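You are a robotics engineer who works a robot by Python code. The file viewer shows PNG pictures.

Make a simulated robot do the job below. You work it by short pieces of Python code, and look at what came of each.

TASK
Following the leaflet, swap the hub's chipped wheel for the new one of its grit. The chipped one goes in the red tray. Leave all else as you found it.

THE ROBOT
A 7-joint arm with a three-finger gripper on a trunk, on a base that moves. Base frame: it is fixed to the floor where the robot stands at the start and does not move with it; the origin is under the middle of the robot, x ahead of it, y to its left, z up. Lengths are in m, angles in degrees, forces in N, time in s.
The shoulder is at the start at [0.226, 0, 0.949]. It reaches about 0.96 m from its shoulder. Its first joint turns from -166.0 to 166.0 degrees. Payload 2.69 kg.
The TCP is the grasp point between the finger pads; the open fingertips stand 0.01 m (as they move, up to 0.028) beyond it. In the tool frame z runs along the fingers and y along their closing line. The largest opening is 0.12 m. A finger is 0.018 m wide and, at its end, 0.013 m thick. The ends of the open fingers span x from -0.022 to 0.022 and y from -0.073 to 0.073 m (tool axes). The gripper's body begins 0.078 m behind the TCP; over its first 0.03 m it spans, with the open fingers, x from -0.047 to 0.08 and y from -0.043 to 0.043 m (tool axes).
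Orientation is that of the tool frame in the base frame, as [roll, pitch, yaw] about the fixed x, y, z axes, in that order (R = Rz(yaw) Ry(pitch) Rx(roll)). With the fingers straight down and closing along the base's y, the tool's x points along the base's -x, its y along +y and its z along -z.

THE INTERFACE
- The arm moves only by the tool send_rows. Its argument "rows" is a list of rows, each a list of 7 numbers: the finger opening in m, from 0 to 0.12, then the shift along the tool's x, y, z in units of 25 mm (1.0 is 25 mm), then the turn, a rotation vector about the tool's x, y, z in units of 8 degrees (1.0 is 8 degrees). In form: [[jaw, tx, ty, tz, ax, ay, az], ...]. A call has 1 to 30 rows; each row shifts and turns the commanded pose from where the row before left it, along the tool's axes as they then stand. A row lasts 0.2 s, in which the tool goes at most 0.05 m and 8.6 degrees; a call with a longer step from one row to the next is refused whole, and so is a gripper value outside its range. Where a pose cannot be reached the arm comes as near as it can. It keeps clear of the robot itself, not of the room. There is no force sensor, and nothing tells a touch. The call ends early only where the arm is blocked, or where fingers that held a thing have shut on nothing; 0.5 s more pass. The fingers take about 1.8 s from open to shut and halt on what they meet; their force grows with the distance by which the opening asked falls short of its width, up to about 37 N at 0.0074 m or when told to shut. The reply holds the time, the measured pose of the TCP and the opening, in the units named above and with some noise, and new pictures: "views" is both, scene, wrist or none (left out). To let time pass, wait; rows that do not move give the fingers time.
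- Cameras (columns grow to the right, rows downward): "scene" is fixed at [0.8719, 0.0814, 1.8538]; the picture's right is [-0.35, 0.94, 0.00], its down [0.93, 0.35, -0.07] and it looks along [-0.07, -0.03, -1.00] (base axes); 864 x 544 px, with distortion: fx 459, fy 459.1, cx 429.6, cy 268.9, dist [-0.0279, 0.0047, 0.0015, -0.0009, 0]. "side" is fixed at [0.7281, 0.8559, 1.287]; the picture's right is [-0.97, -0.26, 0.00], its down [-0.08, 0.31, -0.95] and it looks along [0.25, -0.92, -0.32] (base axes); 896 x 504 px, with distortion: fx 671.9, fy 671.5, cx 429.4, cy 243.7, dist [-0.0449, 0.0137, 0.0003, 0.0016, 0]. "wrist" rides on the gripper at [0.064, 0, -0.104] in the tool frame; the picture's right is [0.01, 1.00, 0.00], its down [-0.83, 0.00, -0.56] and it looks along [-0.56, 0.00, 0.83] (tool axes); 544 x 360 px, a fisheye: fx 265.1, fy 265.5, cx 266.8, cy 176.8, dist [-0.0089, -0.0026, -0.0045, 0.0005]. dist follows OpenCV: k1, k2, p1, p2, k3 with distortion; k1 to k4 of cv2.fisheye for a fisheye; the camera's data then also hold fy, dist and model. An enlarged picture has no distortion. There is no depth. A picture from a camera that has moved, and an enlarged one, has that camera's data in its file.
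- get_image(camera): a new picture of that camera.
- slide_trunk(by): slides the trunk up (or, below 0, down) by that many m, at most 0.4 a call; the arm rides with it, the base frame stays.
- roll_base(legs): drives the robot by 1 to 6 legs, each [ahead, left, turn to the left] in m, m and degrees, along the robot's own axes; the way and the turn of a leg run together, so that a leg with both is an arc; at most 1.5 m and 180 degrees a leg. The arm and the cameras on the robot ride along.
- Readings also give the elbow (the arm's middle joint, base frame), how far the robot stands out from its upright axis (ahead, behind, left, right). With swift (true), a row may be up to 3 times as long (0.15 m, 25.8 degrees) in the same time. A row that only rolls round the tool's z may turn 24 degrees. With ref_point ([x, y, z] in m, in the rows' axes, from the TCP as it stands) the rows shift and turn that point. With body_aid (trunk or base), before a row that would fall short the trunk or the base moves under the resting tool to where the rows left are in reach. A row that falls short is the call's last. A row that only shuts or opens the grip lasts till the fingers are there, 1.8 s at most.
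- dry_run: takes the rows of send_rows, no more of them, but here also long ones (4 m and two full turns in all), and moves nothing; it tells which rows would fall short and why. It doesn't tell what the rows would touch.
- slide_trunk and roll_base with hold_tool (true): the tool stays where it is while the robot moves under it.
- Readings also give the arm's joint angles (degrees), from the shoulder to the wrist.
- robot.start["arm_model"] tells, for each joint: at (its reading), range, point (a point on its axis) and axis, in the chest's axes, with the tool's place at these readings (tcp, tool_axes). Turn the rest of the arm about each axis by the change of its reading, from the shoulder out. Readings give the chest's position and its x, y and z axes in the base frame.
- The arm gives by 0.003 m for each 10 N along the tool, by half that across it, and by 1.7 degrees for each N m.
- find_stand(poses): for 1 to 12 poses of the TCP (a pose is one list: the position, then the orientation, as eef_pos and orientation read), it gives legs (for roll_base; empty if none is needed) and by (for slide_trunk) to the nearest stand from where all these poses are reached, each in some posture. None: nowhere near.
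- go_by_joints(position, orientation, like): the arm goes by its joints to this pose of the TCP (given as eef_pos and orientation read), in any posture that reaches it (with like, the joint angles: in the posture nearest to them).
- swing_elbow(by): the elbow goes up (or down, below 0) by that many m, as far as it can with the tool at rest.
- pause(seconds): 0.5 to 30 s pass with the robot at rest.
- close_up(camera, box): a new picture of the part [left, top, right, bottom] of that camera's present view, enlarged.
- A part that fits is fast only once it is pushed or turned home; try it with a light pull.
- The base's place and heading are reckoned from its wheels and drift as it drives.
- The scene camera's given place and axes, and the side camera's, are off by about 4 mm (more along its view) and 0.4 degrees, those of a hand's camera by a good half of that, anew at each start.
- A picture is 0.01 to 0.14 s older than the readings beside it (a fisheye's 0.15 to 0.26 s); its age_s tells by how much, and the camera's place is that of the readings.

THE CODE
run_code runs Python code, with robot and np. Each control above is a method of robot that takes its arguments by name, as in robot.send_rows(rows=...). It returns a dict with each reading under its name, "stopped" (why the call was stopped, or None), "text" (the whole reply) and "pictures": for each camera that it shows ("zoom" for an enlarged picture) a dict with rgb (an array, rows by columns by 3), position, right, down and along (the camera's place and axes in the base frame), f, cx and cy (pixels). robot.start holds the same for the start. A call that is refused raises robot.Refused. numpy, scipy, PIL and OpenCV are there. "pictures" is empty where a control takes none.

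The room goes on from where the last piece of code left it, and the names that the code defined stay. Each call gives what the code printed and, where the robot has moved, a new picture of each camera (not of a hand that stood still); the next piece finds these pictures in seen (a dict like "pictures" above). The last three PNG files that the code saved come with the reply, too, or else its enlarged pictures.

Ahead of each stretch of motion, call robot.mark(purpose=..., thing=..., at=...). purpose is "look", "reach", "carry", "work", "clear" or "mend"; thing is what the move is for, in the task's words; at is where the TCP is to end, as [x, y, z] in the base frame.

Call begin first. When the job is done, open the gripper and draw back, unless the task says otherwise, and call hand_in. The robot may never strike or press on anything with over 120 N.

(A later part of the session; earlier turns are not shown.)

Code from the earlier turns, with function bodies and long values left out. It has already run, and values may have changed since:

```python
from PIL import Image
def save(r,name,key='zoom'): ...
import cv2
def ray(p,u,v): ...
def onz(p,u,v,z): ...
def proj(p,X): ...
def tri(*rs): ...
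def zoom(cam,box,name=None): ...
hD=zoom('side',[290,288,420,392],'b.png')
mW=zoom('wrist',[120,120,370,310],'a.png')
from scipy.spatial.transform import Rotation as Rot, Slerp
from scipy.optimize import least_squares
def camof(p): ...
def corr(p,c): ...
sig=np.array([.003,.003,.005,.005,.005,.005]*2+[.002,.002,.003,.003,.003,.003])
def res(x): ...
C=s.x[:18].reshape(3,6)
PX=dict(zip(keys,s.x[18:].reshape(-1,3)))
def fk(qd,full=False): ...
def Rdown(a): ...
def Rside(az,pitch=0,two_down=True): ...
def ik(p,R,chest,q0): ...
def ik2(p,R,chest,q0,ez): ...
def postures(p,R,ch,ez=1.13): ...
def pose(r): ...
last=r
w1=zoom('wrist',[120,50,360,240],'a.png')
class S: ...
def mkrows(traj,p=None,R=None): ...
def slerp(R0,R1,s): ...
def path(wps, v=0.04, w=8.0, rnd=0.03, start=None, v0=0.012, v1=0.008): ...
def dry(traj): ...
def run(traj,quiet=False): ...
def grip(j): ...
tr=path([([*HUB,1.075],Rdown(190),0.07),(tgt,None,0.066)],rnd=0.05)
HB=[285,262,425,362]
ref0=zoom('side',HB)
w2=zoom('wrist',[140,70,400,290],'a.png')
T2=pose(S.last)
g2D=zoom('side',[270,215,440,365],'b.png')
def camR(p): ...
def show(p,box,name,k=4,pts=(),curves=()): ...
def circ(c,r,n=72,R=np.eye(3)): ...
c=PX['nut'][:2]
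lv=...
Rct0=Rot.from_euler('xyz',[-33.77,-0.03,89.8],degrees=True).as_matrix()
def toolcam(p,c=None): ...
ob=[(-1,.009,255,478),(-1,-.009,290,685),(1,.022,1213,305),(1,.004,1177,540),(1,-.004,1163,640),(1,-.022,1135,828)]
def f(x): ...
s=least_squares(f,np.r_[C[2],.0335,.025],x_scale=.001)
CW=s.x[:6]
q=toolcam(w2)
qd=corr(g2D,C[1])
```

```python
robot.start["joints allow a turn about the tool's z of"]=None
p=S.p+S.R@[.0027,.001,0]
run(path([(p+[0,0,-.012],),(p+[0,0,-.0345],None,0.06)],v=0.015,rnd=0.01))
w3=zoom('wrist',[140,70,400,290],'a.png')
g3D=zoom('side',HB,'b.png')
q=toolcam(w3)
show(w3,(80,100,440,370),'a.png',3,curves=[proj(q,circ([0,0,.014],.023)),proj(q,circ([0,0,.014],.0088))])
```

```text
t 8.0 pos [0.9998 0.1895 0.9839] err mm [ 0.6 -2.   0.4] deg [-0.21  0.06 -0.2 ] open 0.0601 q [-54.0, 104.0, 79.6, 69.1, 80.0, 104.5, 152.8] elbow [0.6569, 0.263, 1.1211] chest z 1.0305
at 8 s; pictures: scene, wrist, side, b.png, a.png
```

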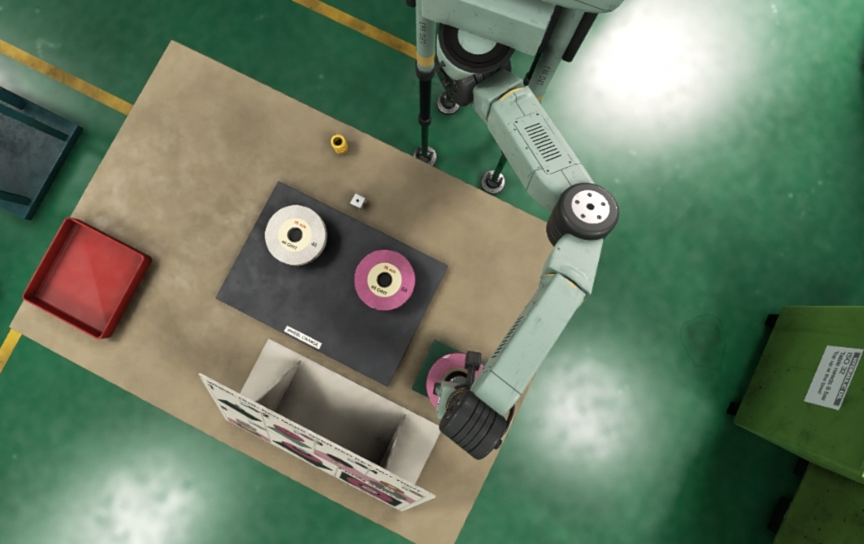

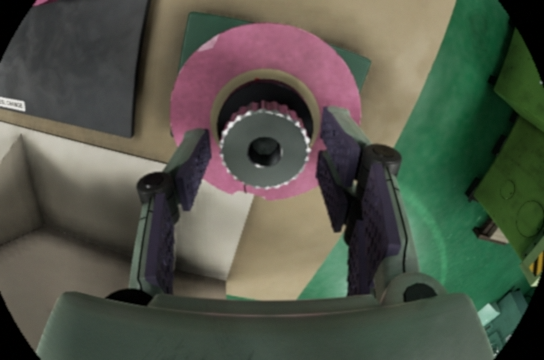

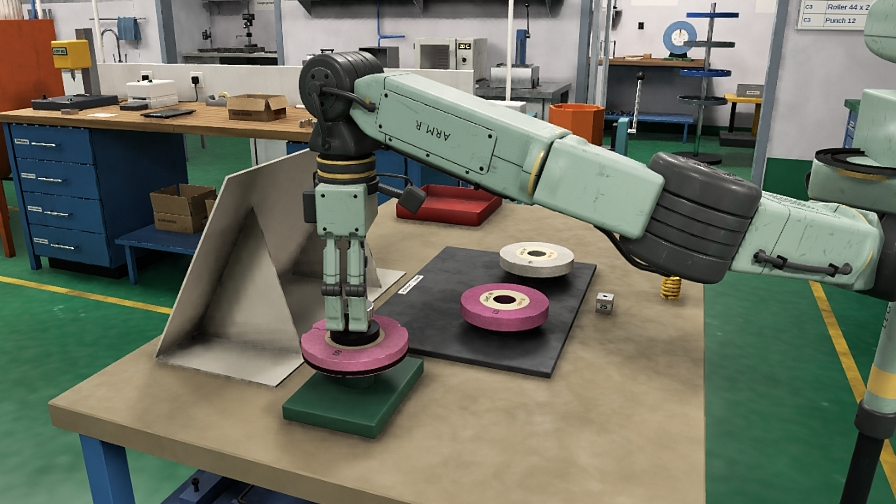

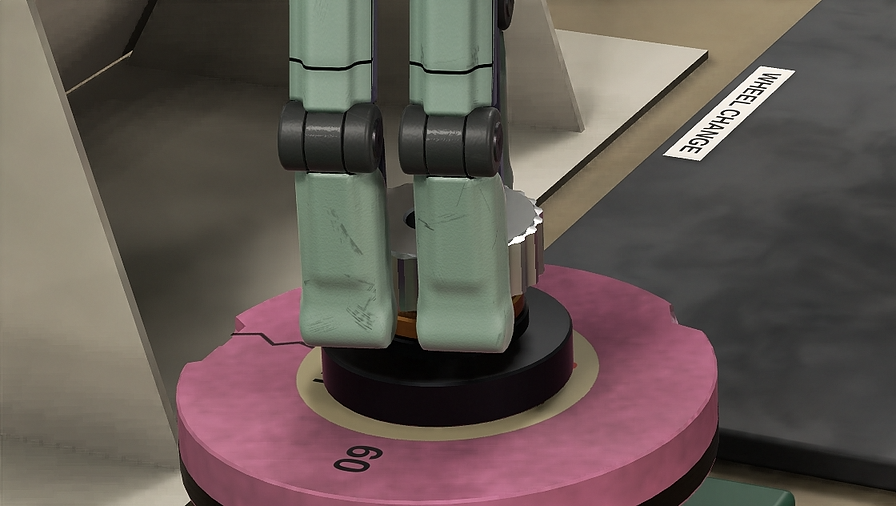

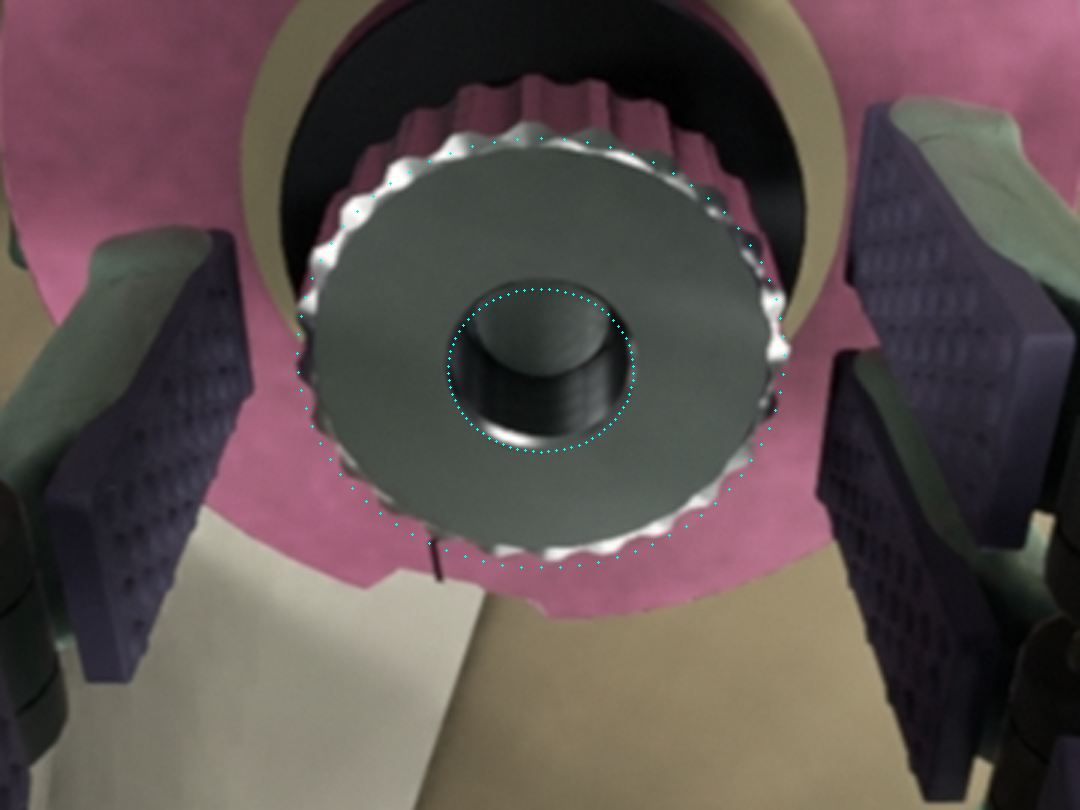

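```python
def campose(p):
    Rw=camR(p)@Rct0.T;return p['position']-Rw@np.array([.064,0,-.1037]),Rw
print(campose(w2)[0],campose(w3)[0])
qd=corr(g3D,C[1]);print('finger mid',onz(qd,(301+508)/2,347,0.9578))
robot.mark(purpose='work',thing="the hub's nut",at=[float(x) for x in S.p])
grip(0.036)
PN=S.p.copy()
def twist(a0,a1,dz=0,step=20,jaw=None,dxy=(0,0)):
    n=int(np.ceil(abs(a1-a0)/step));p=S.p.copy()
    return [(p+np.array([*dxy,dz])*s,Rdown(a0+(a1-a0)*s),S.jaw if jaw is None else jaw) for s in np.linspace(0,1,n+1)[1:]]
w4=zoom('wrist',[140,70,400,290])
run(twist(190,235,0.0003,step=10))
w5=zoom('wrist',[140,70,400,290])
Image.fromarray(np.hstack([w4['rgb'],w5['rgb']])).save('a.png')
g5D=zoom('side',[270,270,440,440],'b.png')
```

```text
[1.0018 0.1906 1.017 ] [0.9999 0.1901 0.9835]
finger mid [0.9927 0.2349 0.9578]
t 9.0 pos [0.9999 0.1893 0.9839] err mm [ 0.7 -2.2  0.4] deg [-0.31  0.05 -0.2 ] open 0.0443 q [-54.0, 104.0, 79.5, 69.1, 80.0, 104.5, 152.8] elbow [0.6569, 0.263, 1.1211] chest z 1.0305
t 10.6 pos [0.9994 0.1898 0.9842] err mm [ 0.2 -1.7  0.4] deg [-0.14 -0.02  0.3 ] open 0.0443 q [-54.3, 105.5, 81.6, 69.2, 78.0, 103.0, 107.4] elbow [0.6552, 0.2617, 1.1315] chest z 1.0305
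at 11 s; pictures: scene, wrist, side, a.png, b.png
```

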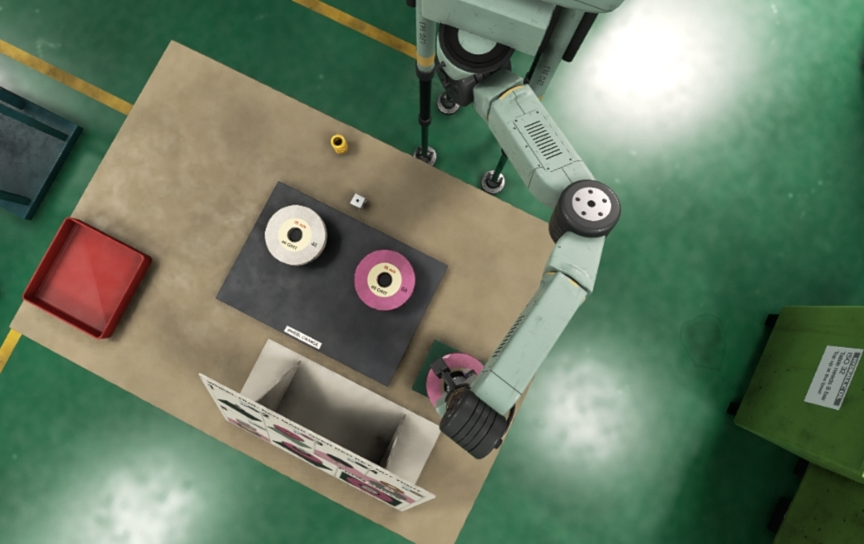

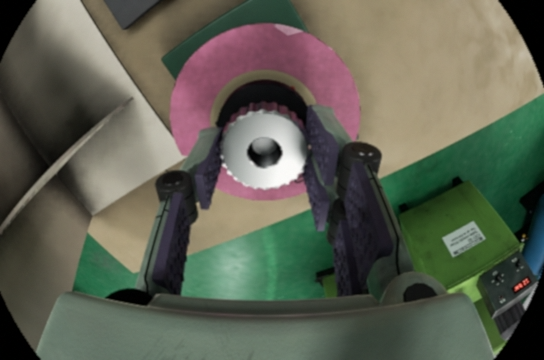

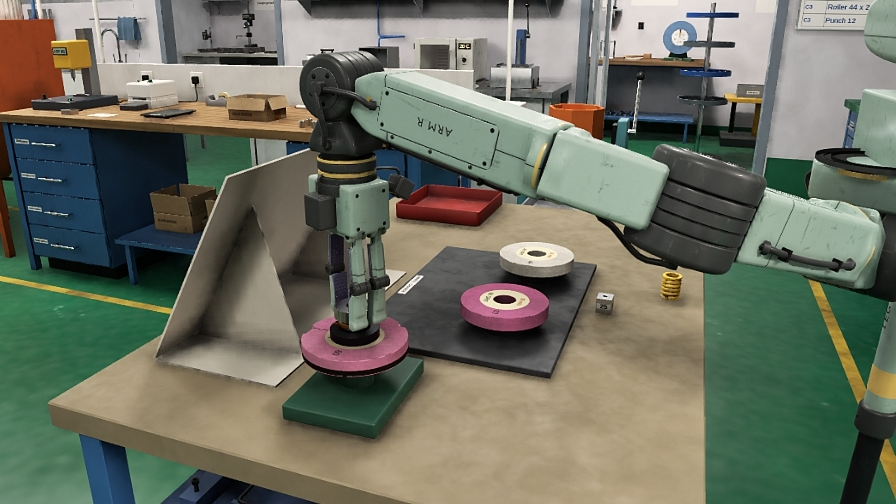

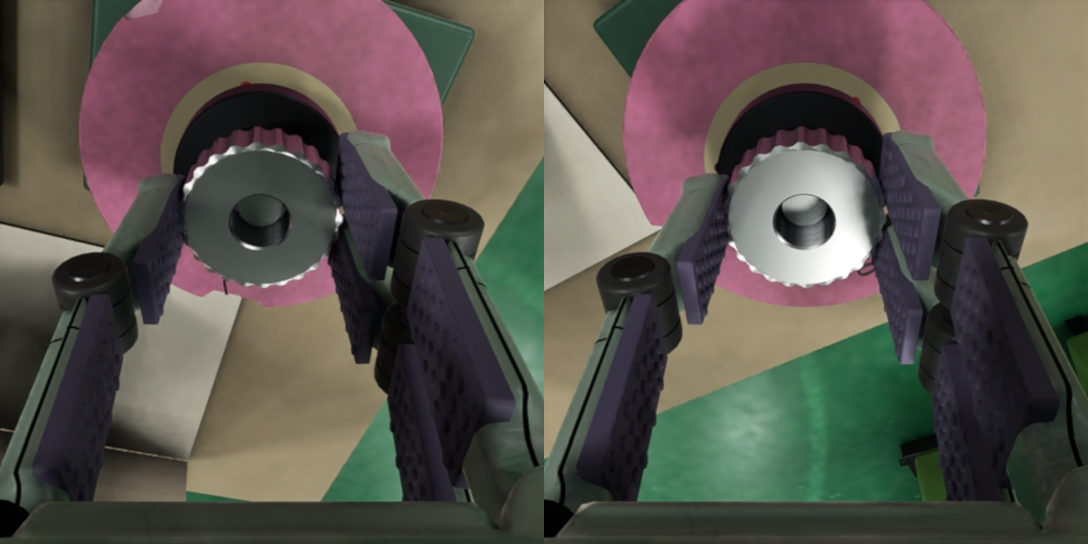

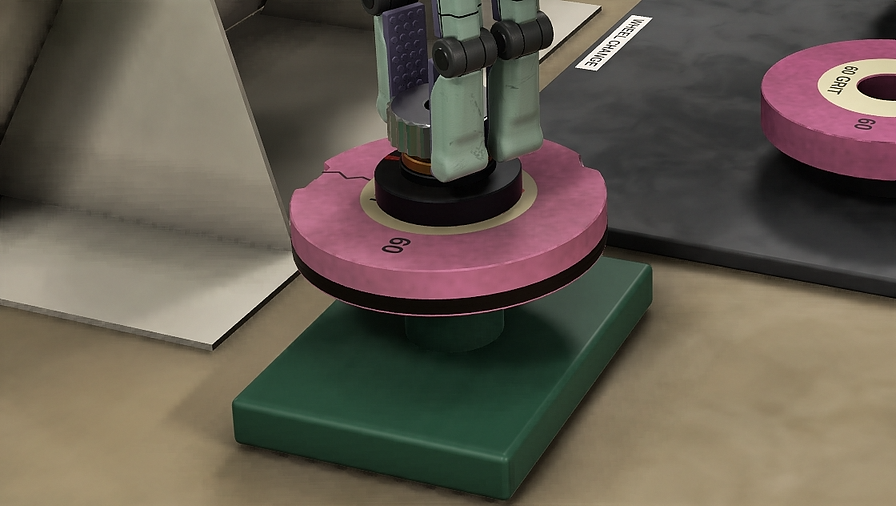

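```python
run(twist(235,302,0.0004,step=18))
w6=zoom('wrist',[140,70,400,290])
g6D=zoom('side',HB)
Image.fromarray(np.hstack([w4['rgb'],w6['rgb']])).save('a.png')
def pair(ps,box,name,k=3):
    l,t,r,b=box;Image.fromarray(np.hstack([cv2.resize(p['rgb'][t:b,l:r],None,fx=k,fy=k,interpolation=cv2.INTER_CUBIC) for p in ps])).save(name)
pair([ref0,g6D],(290,150,600,420),'b.png')
```

```text
t 11.7 pos [0.9987 0.1913 0.9846] err mm [-0.5 -0.2  0.4] deg [ 0.17  0.11 -0.1 ] open 0.0443 q [-54.6, 108.3, 85.5, 69.5, 74.3, 100.5, 41.2] elbow [0.6532, 0.2604, 1.1447] chest z 1.0306
at 12 s; pictures: scene, wrist, side, a.png, b.png
```

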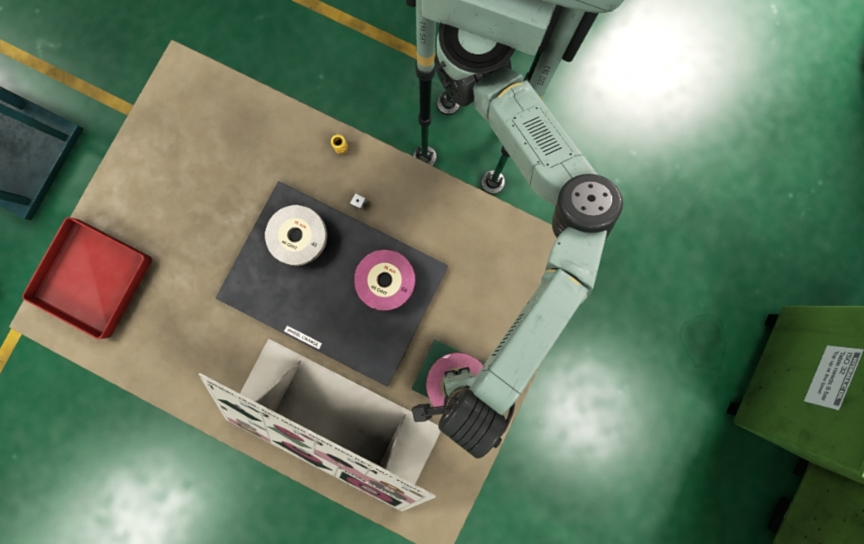

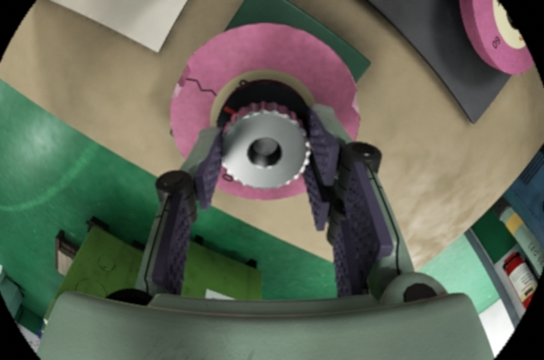

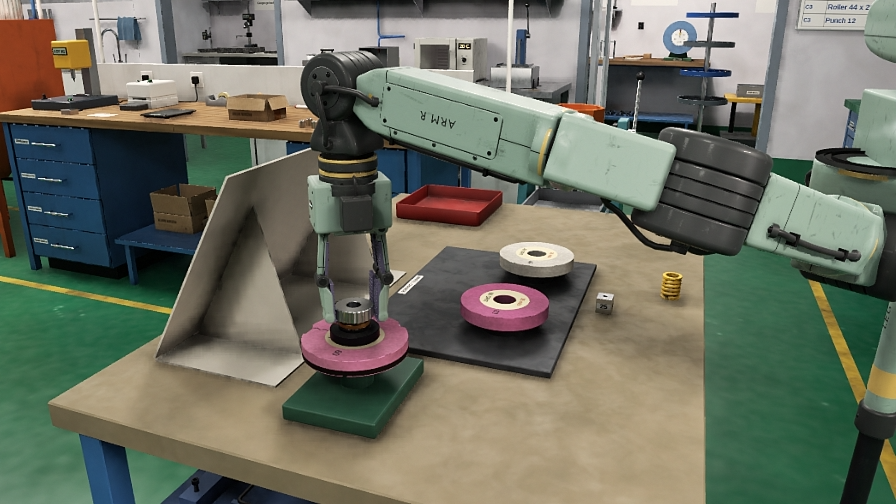

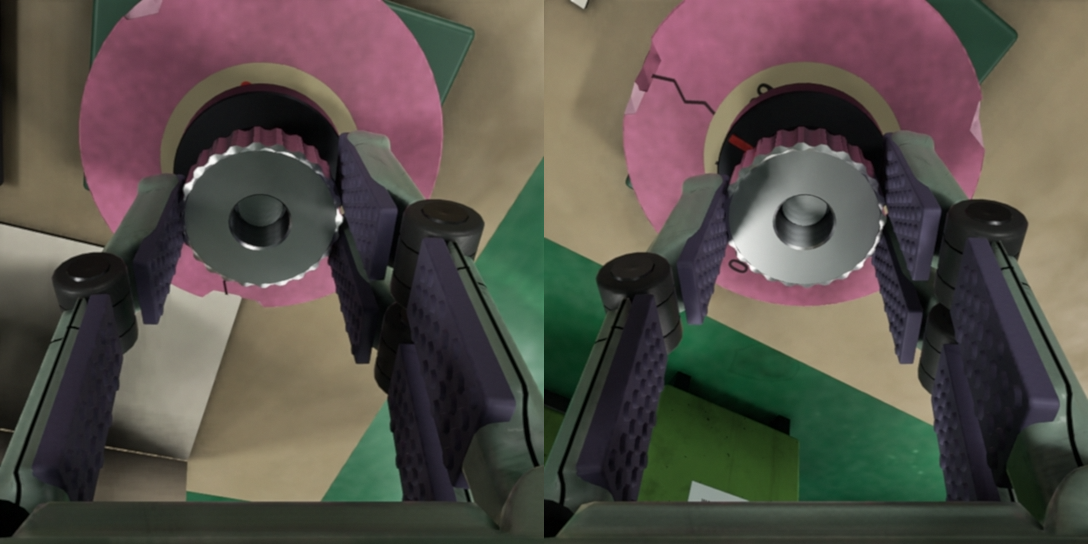

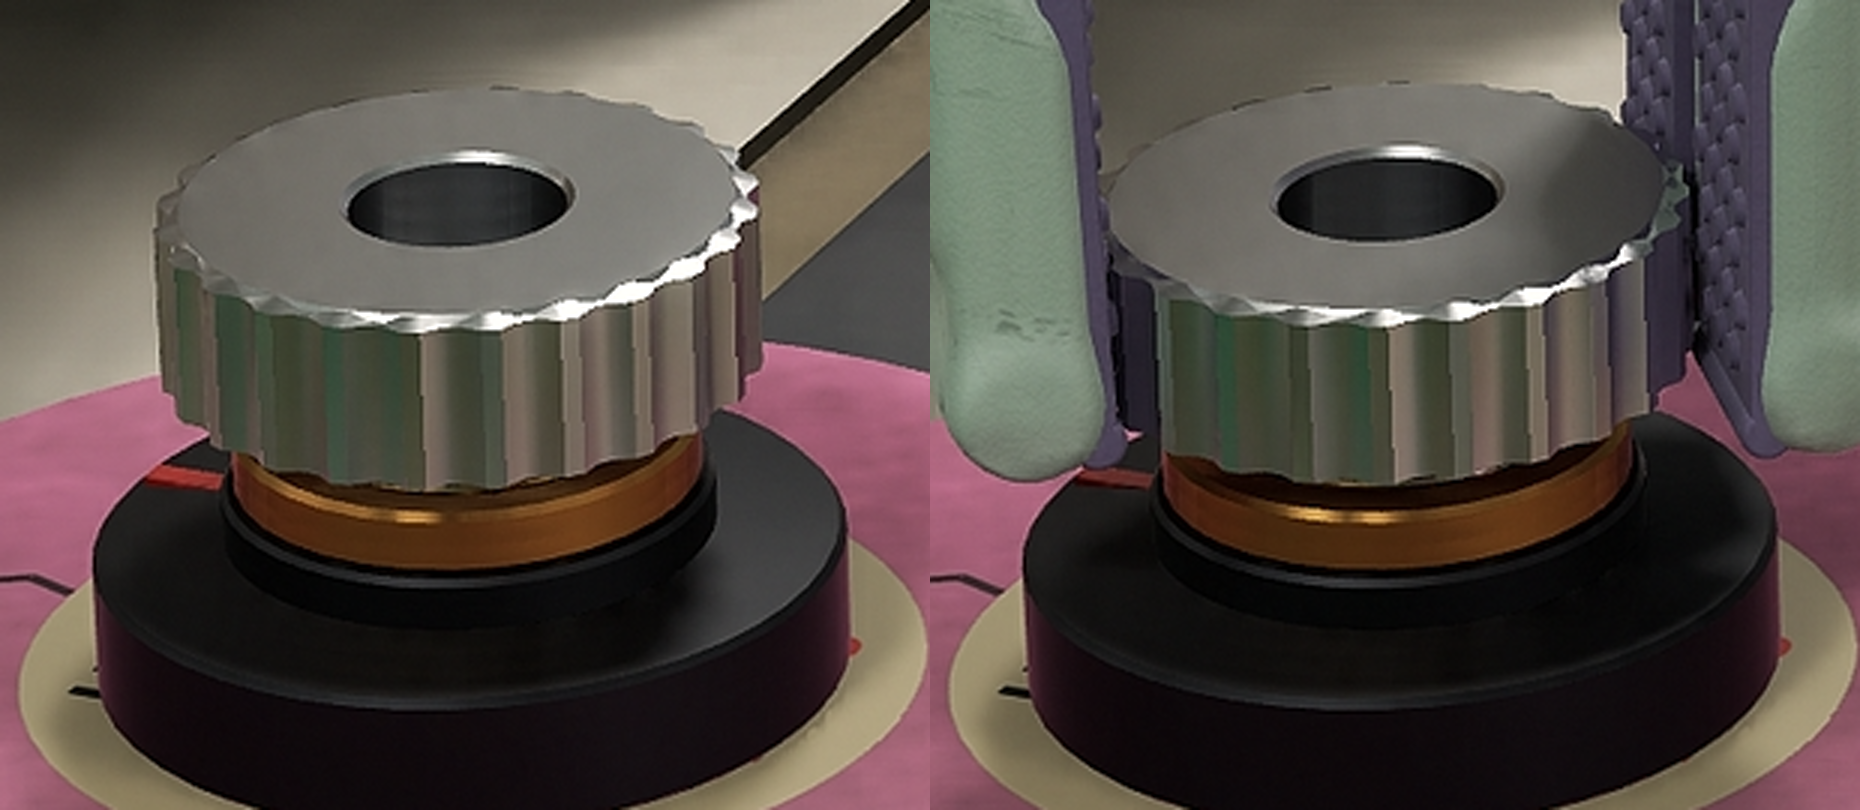

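```python
def match(pa,box,pb,sr=60):
    l,t,r,b=box;A=cv2.cvtColor(pa['rgb'],cv2.COLOR_RGB2GRAY).astype(np.float32);B=cv2.cvtColor(pb['rgb'],cv2.COLOR_RGB2GRAY).astype(np.float32)
    l0,t0=max(0,l-sr),max(0,t-sr)
    m=cv2.matchTemplate(B[t0:b+sr,l0:r+sr],A[t:b,l:r],cv2.TM_CCOEFF_NORMED);_,mx,_,(x,y)=cv2.minMaxLoc(m)
    sub=lambda a,b,c:0.5*(a-c)/(a-2*b+c)
    dx=sub(*m[y,x-1:x+2]) if 0<x<m.shape[1]-1 else 0;dy=sub(*m[y-1:y+2,x]) if 0<y<m.shape[0]-1 else 0
    return np.array([x+dx+l0-l,y+dy+t0-t,mx])
qd=corr(ref0,C[1]);JZ=(proj(qd,PX['nut']+[0,0,.001])-proj(qd,PX['nut']));LAT=np.array([.925,.379,0]);JL=(proj(qd,PX['nut']+.001*LAT)-proj(qd,PX['nut']));print(JZ,JL)
NB=(400,195,487,238)
def nutrise(g): 
    m=match(ref0,NB,g);return np.linalg.solve(np.array([JL,JZ]).T,m[:2]).round(2),round(m[2],2)
print(nutrise(g6D))
run(twist(302,505,0.0022,step=21))
w7=zoom('wrist',[140,70,400,290]);g7D=zoom('side',HB)
print(nutrise(g7D))
Image.fromarray(np.hstack([w4['rgb'],w7['rgb']])).save('a.png')
pair([ref0,g7D],(290,150,600,420),'b.png')
```

```text
[-0.1721 -3.9735] [-4.3537  0.2357]
(array([0.01, 0.47]), np.float64(0.97))
t 14.2 pos [1.0006 0.1913 0.9846] err mm [ 1.4 -0.2 -1.8] deg [-0.25  0.17  0.1 ] open 0.0443 q [-54.1, 116.3, 97.3, 68.9, 62.8, 93.2, -158.7] elbow [0.6432, 0.2467, 1.1831] chest z 1.0307
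(array([-0.01,  1.36]), np.float64(0.79))
at 14 s; pictures: scene, wrist, side, a.png, b.png
```

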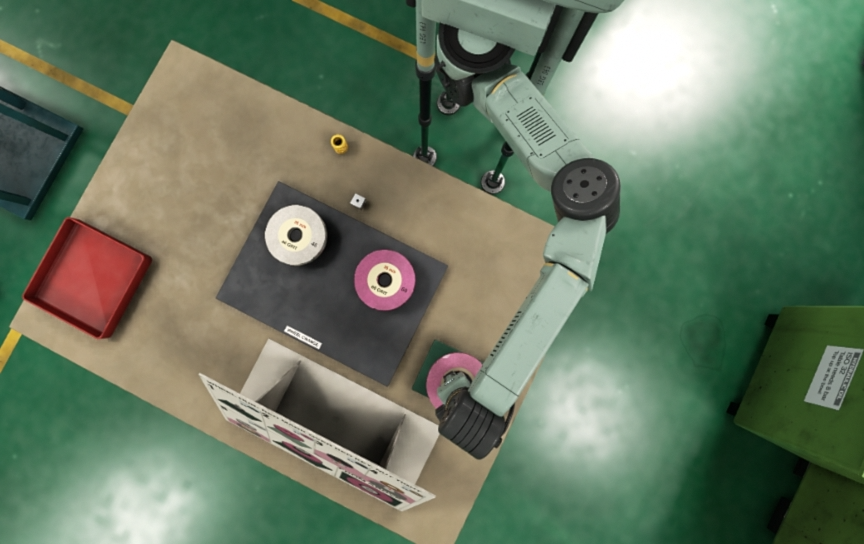

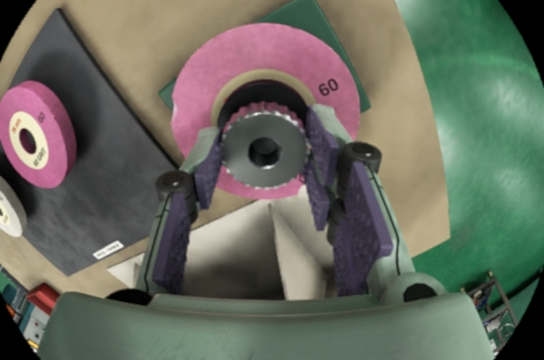

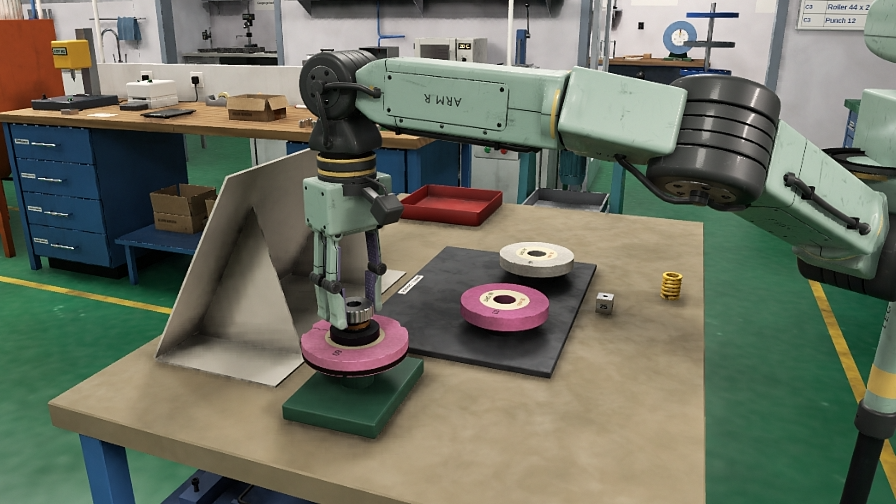

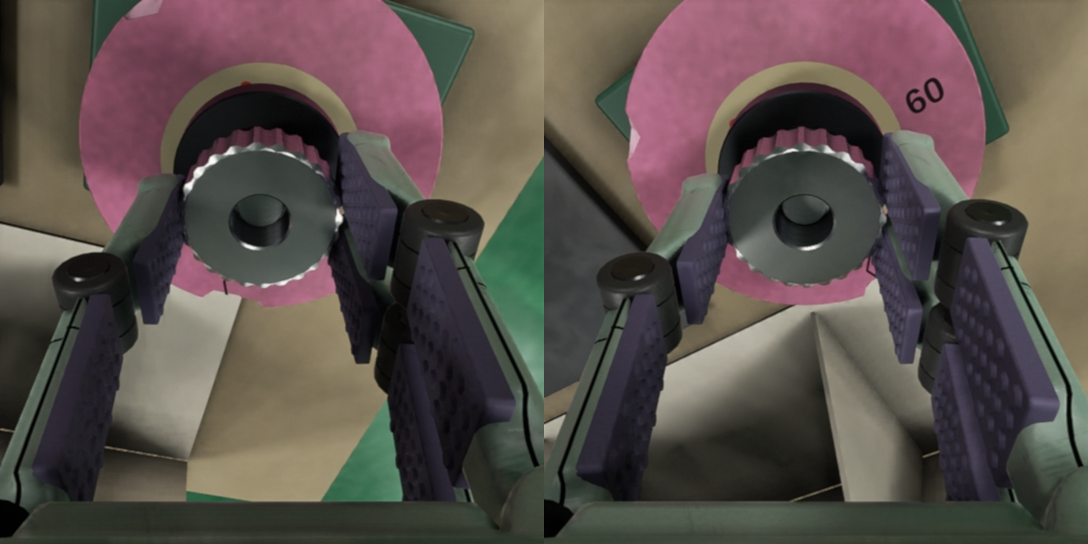

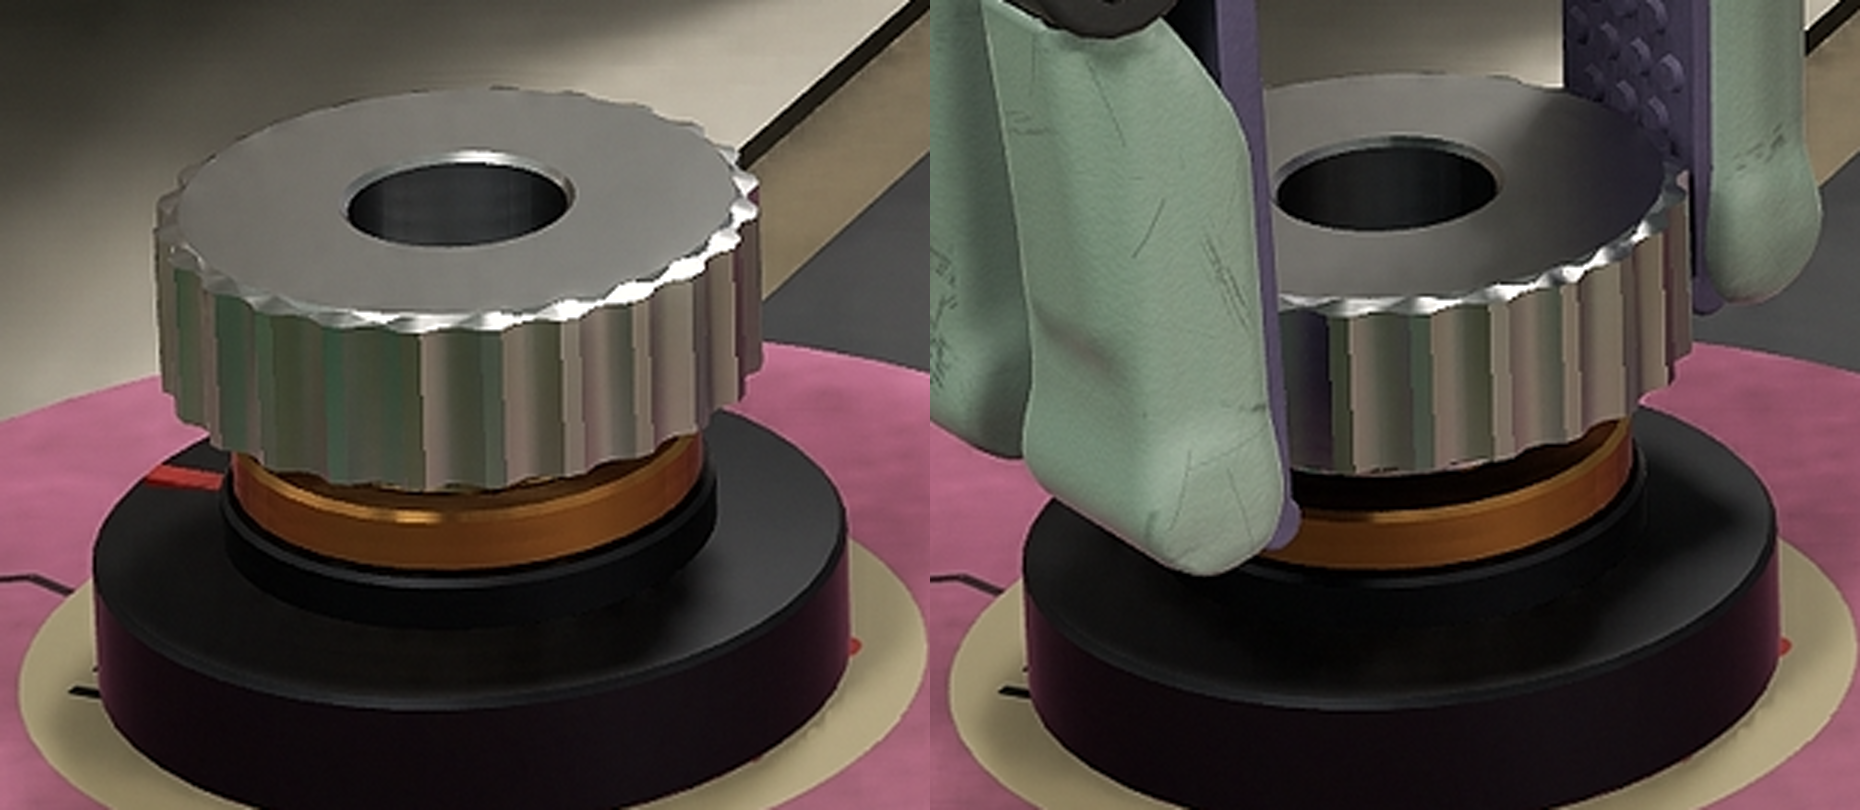

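```python
tr=[(S.p,S.R,0.058)]
tr+=twist(505,190,PN[2]+0.0011-S.p[2],step=23,jaw=0.058)
tr+=[(tr[-1][0],tr[-1][1],0.036)]
run(tr)
w8=zoom('wrist',[140,70,400,290])
run(twist(190,295,0.0022,step=21))
g8D=zoom('side',HB);print(nutrise(g8D),S.p-PN)
w9=zoom('wrist',[140,70,400,290])
Image.fromarray(np.hstack([w8['rgb'],w9['rgb']])).save('a.png')
```

```text
t 18.7 pos [0.9994 0.19   0.9863] err mm [ 0.2 -1.5  1.7] deg [-0.08 -0.12 -0.2 ] open 0.045 q [-53.8, 104.1, 79.2, 68.9, 80.2, 104.7, 152.7] elbow [0.6609, 0.2615, 1.1232] chest z 1.0302
t 20.2 pos [0.9985 0.1929 0.9864] err mm [-0.7  1.4 -0.4] deg [0.18 0.08 0.2 ] open 0.045 q [-54.5, 108.0, 84.7, 69.1, 75.0, 101.2, 48.1] elbow [0.6526, 0.2606, 1.1418] chest z 1.0302
(array([0.01, 1.76]), np.float64(0.97)) [0.     0.     0.0033]
at 20 s; pictures: scene, wrist, side, a.png
```

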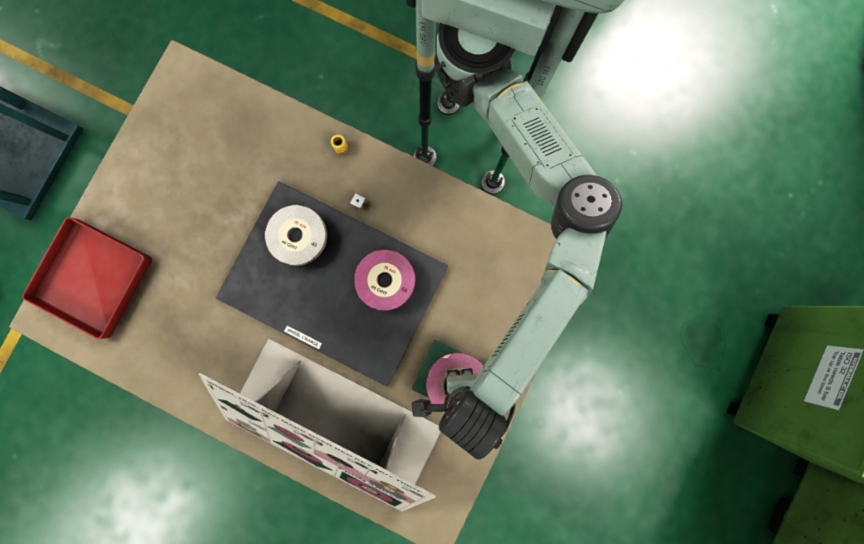

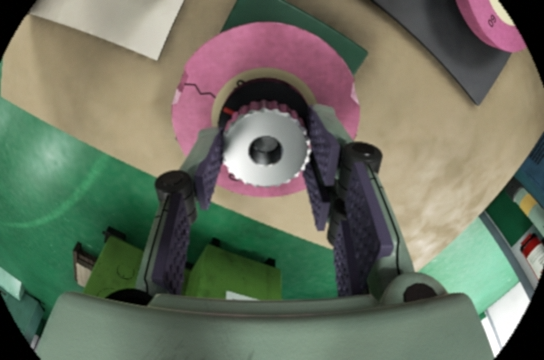

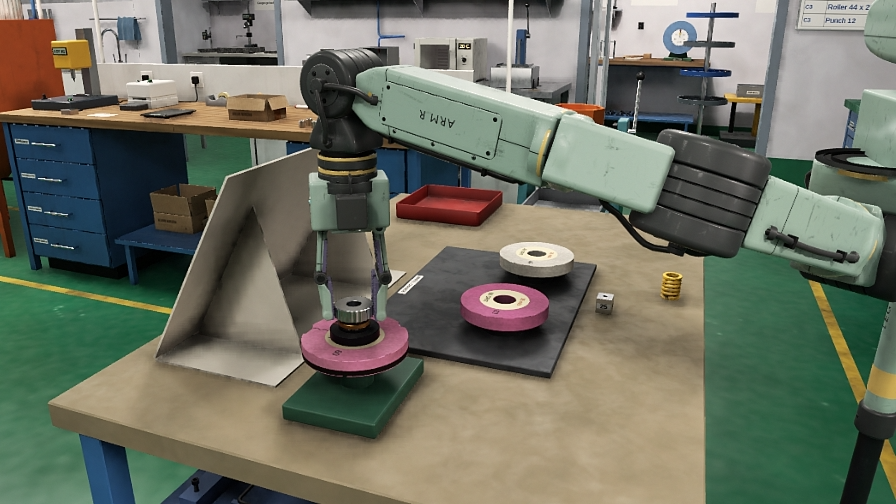

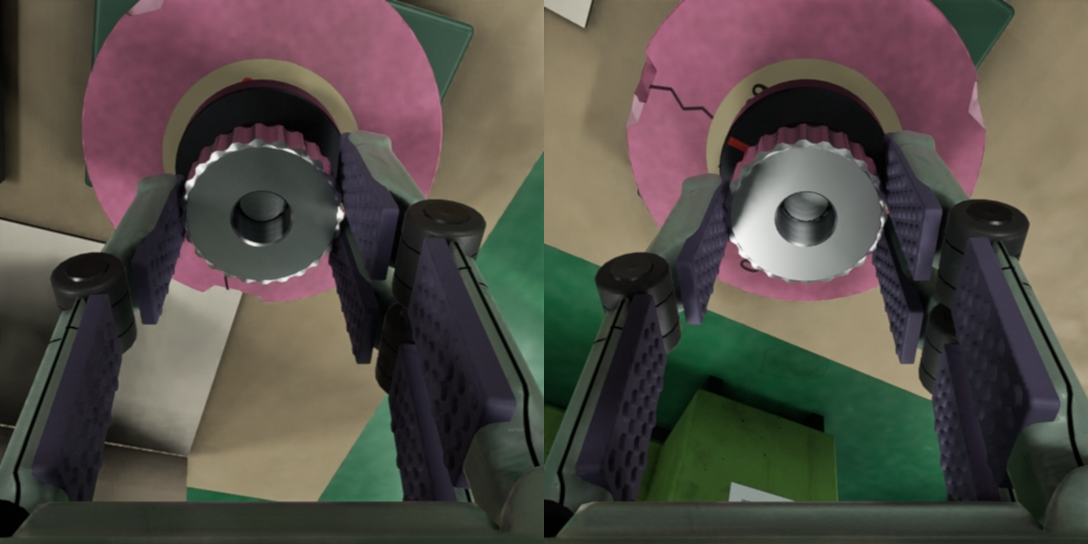

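```python
run(twist(295,505,0.0012,step=21))
g9D=zoom('side',HB);print(nutrise(g9D),S.p-PN)
w9=zoom('wrist',[140,70,400,290])
Image.fromarray(np.hstack([w8['rgb'],w9['rgb']])).save('a.png')
pair([ref0,g9D],(290,150,600,420),'b.png',2)
```

```text
t 22.6 pos [0.9992 0.1885 0.988 ] err mm [ 0. -3.  0.] deg [-0.08  0.06  0.2 ] open 0.0453 q [-54.2, 116.7, 97.3, 69.0, 62.5, 93.2, -158.9] elbow [0.6471, 0.2458, 1.1878] chest z 1.0301
(array([-0.06,  2.7 ]), np.float64(0.8)) [0.     0.     0.0045]
at 23 s; pictures: scene, wrist, side, a.png, b.png
```

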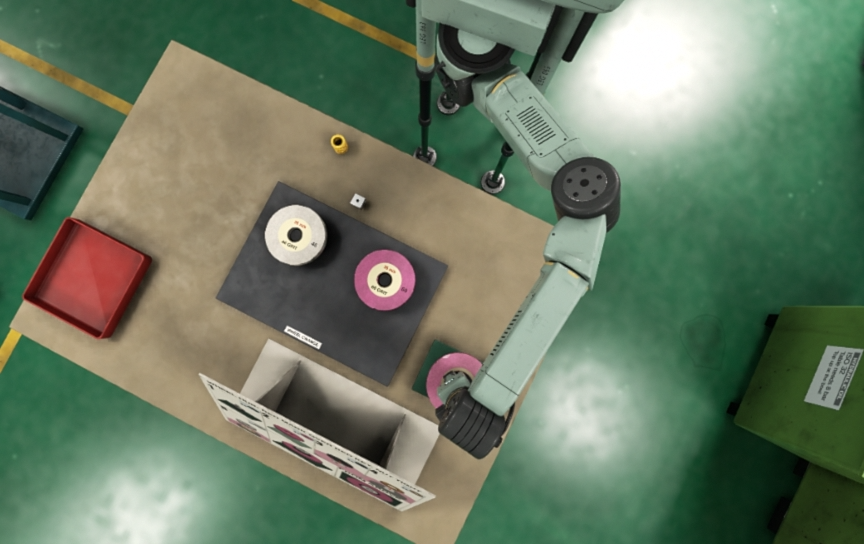

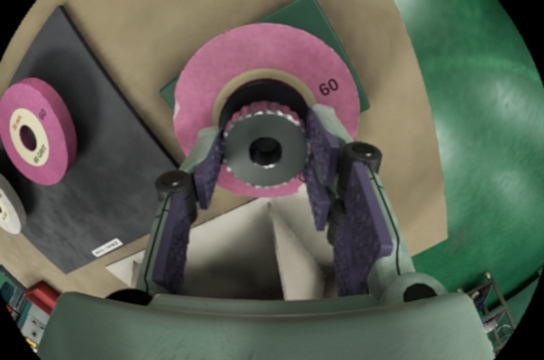

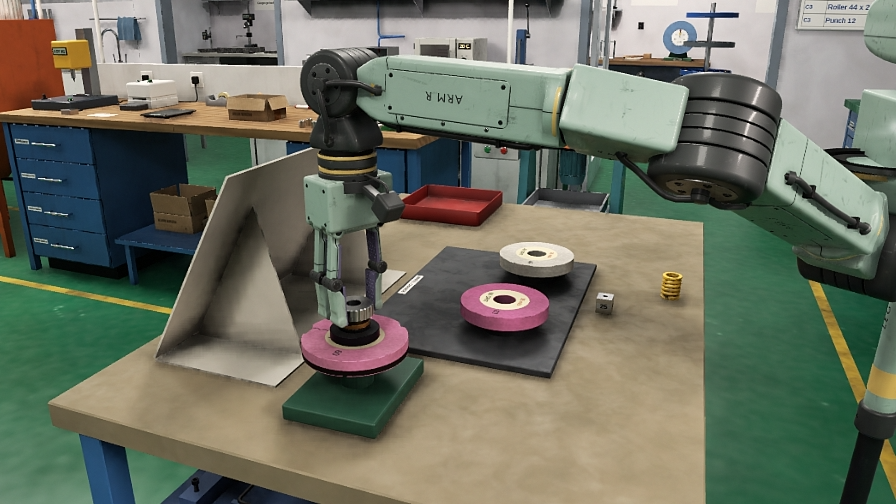

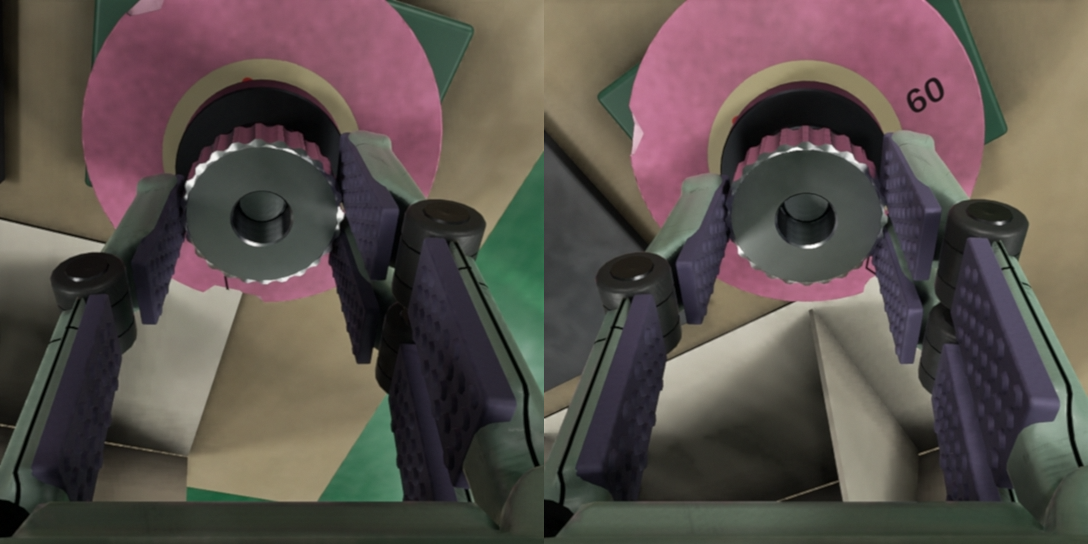

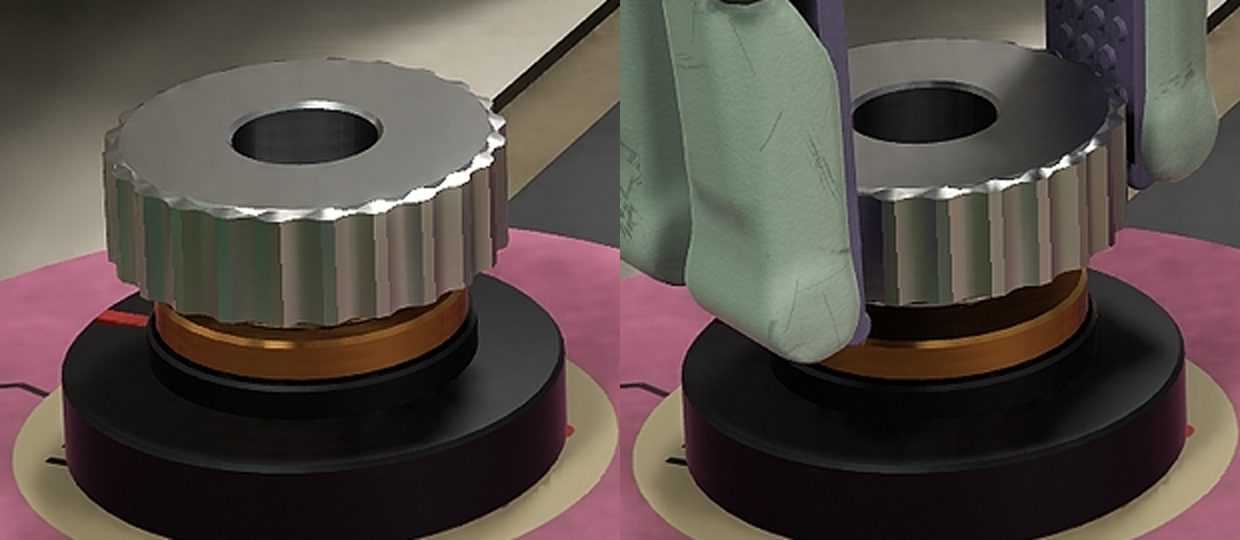

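```python
tr=[(S.p,S.R,0.058)]
tr+=twist(505,190,PN[2]+0.0020-S.p[2],step=23,jaw=0.058,dxy=(-0.0004,0))
tr+=[(tr[-1][0],tr[-1][1],0.036)]
run(tr);PG=S.p.copy()
w8=zoom('wrist',[140,70,400,290])
run(twist(190,295,0.0024,step=21))
g8D=zoom('side',HB);nr=nutrise(g8D);print(nr,S.p-PN,'thread',735/240)
ang=295
if nr[0][1]<735/240+0.4:
    run(twist(295,505,0.0012,step=21));ang=505
    g8D=zoom('side',HB);nr=nutrise(g8D);print(nr,S.p-PN,'thread',945/240)
w9=zoom('wrist',[140,70,400,290])
Image.fromarray(np.hstack([w8['rgb'],w9['rgb']])).save('a.png')
pair([ref0,g8D],(290,130,600,420),'b.png',2)
```

```text
t 27.6 pos [1.0016 0.1912 0.986 ] err mm [ 2.8 -0.3  0.5] deg [-0.18 -0.13 -0.3 ] open 0.0442 q [-53.7, 103.5, 78.5, 68.9, 81.0, 105.2, 152.7] elbow [0.6585, 0.262, 1.1202] chest z 1.0304
t 29.1 pos [0.9976 0.1924 0.9857] err mm [-1.2  0.9 -2.2] deg [0.31 0.04 0.3 ] open 0.0442 q [-54.6, 107.3, 83.7, 69.4, 76.0, 101.8, 47.7] elbow [0.6542, 0.2616, 1.1371] chest z 1.0304
(array([0.03, 3.08]), np.float64(0.95)) [-0.0004  0.      0.0044] thread 3.0625
t 31.5 pos [1.0009 0.1898 0.9866] err mm [ 2.1 -1.7 -2.5] deg [-0.16  0.12 -0.2 ] open 0.0442 q [-54.3, 116.0, 96.4, 68.9, 63.3, 93.6, -158.8] elbow [0.6421, 0.2446, 1.1836] chest z 1.0288
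(array([0.  , 4.04]), np.float64(0.8)) [-0.0004  0.      0.0056] thread 3.9375
at 31 s; pictures: scene, wrist, side, a.png, b.png
```

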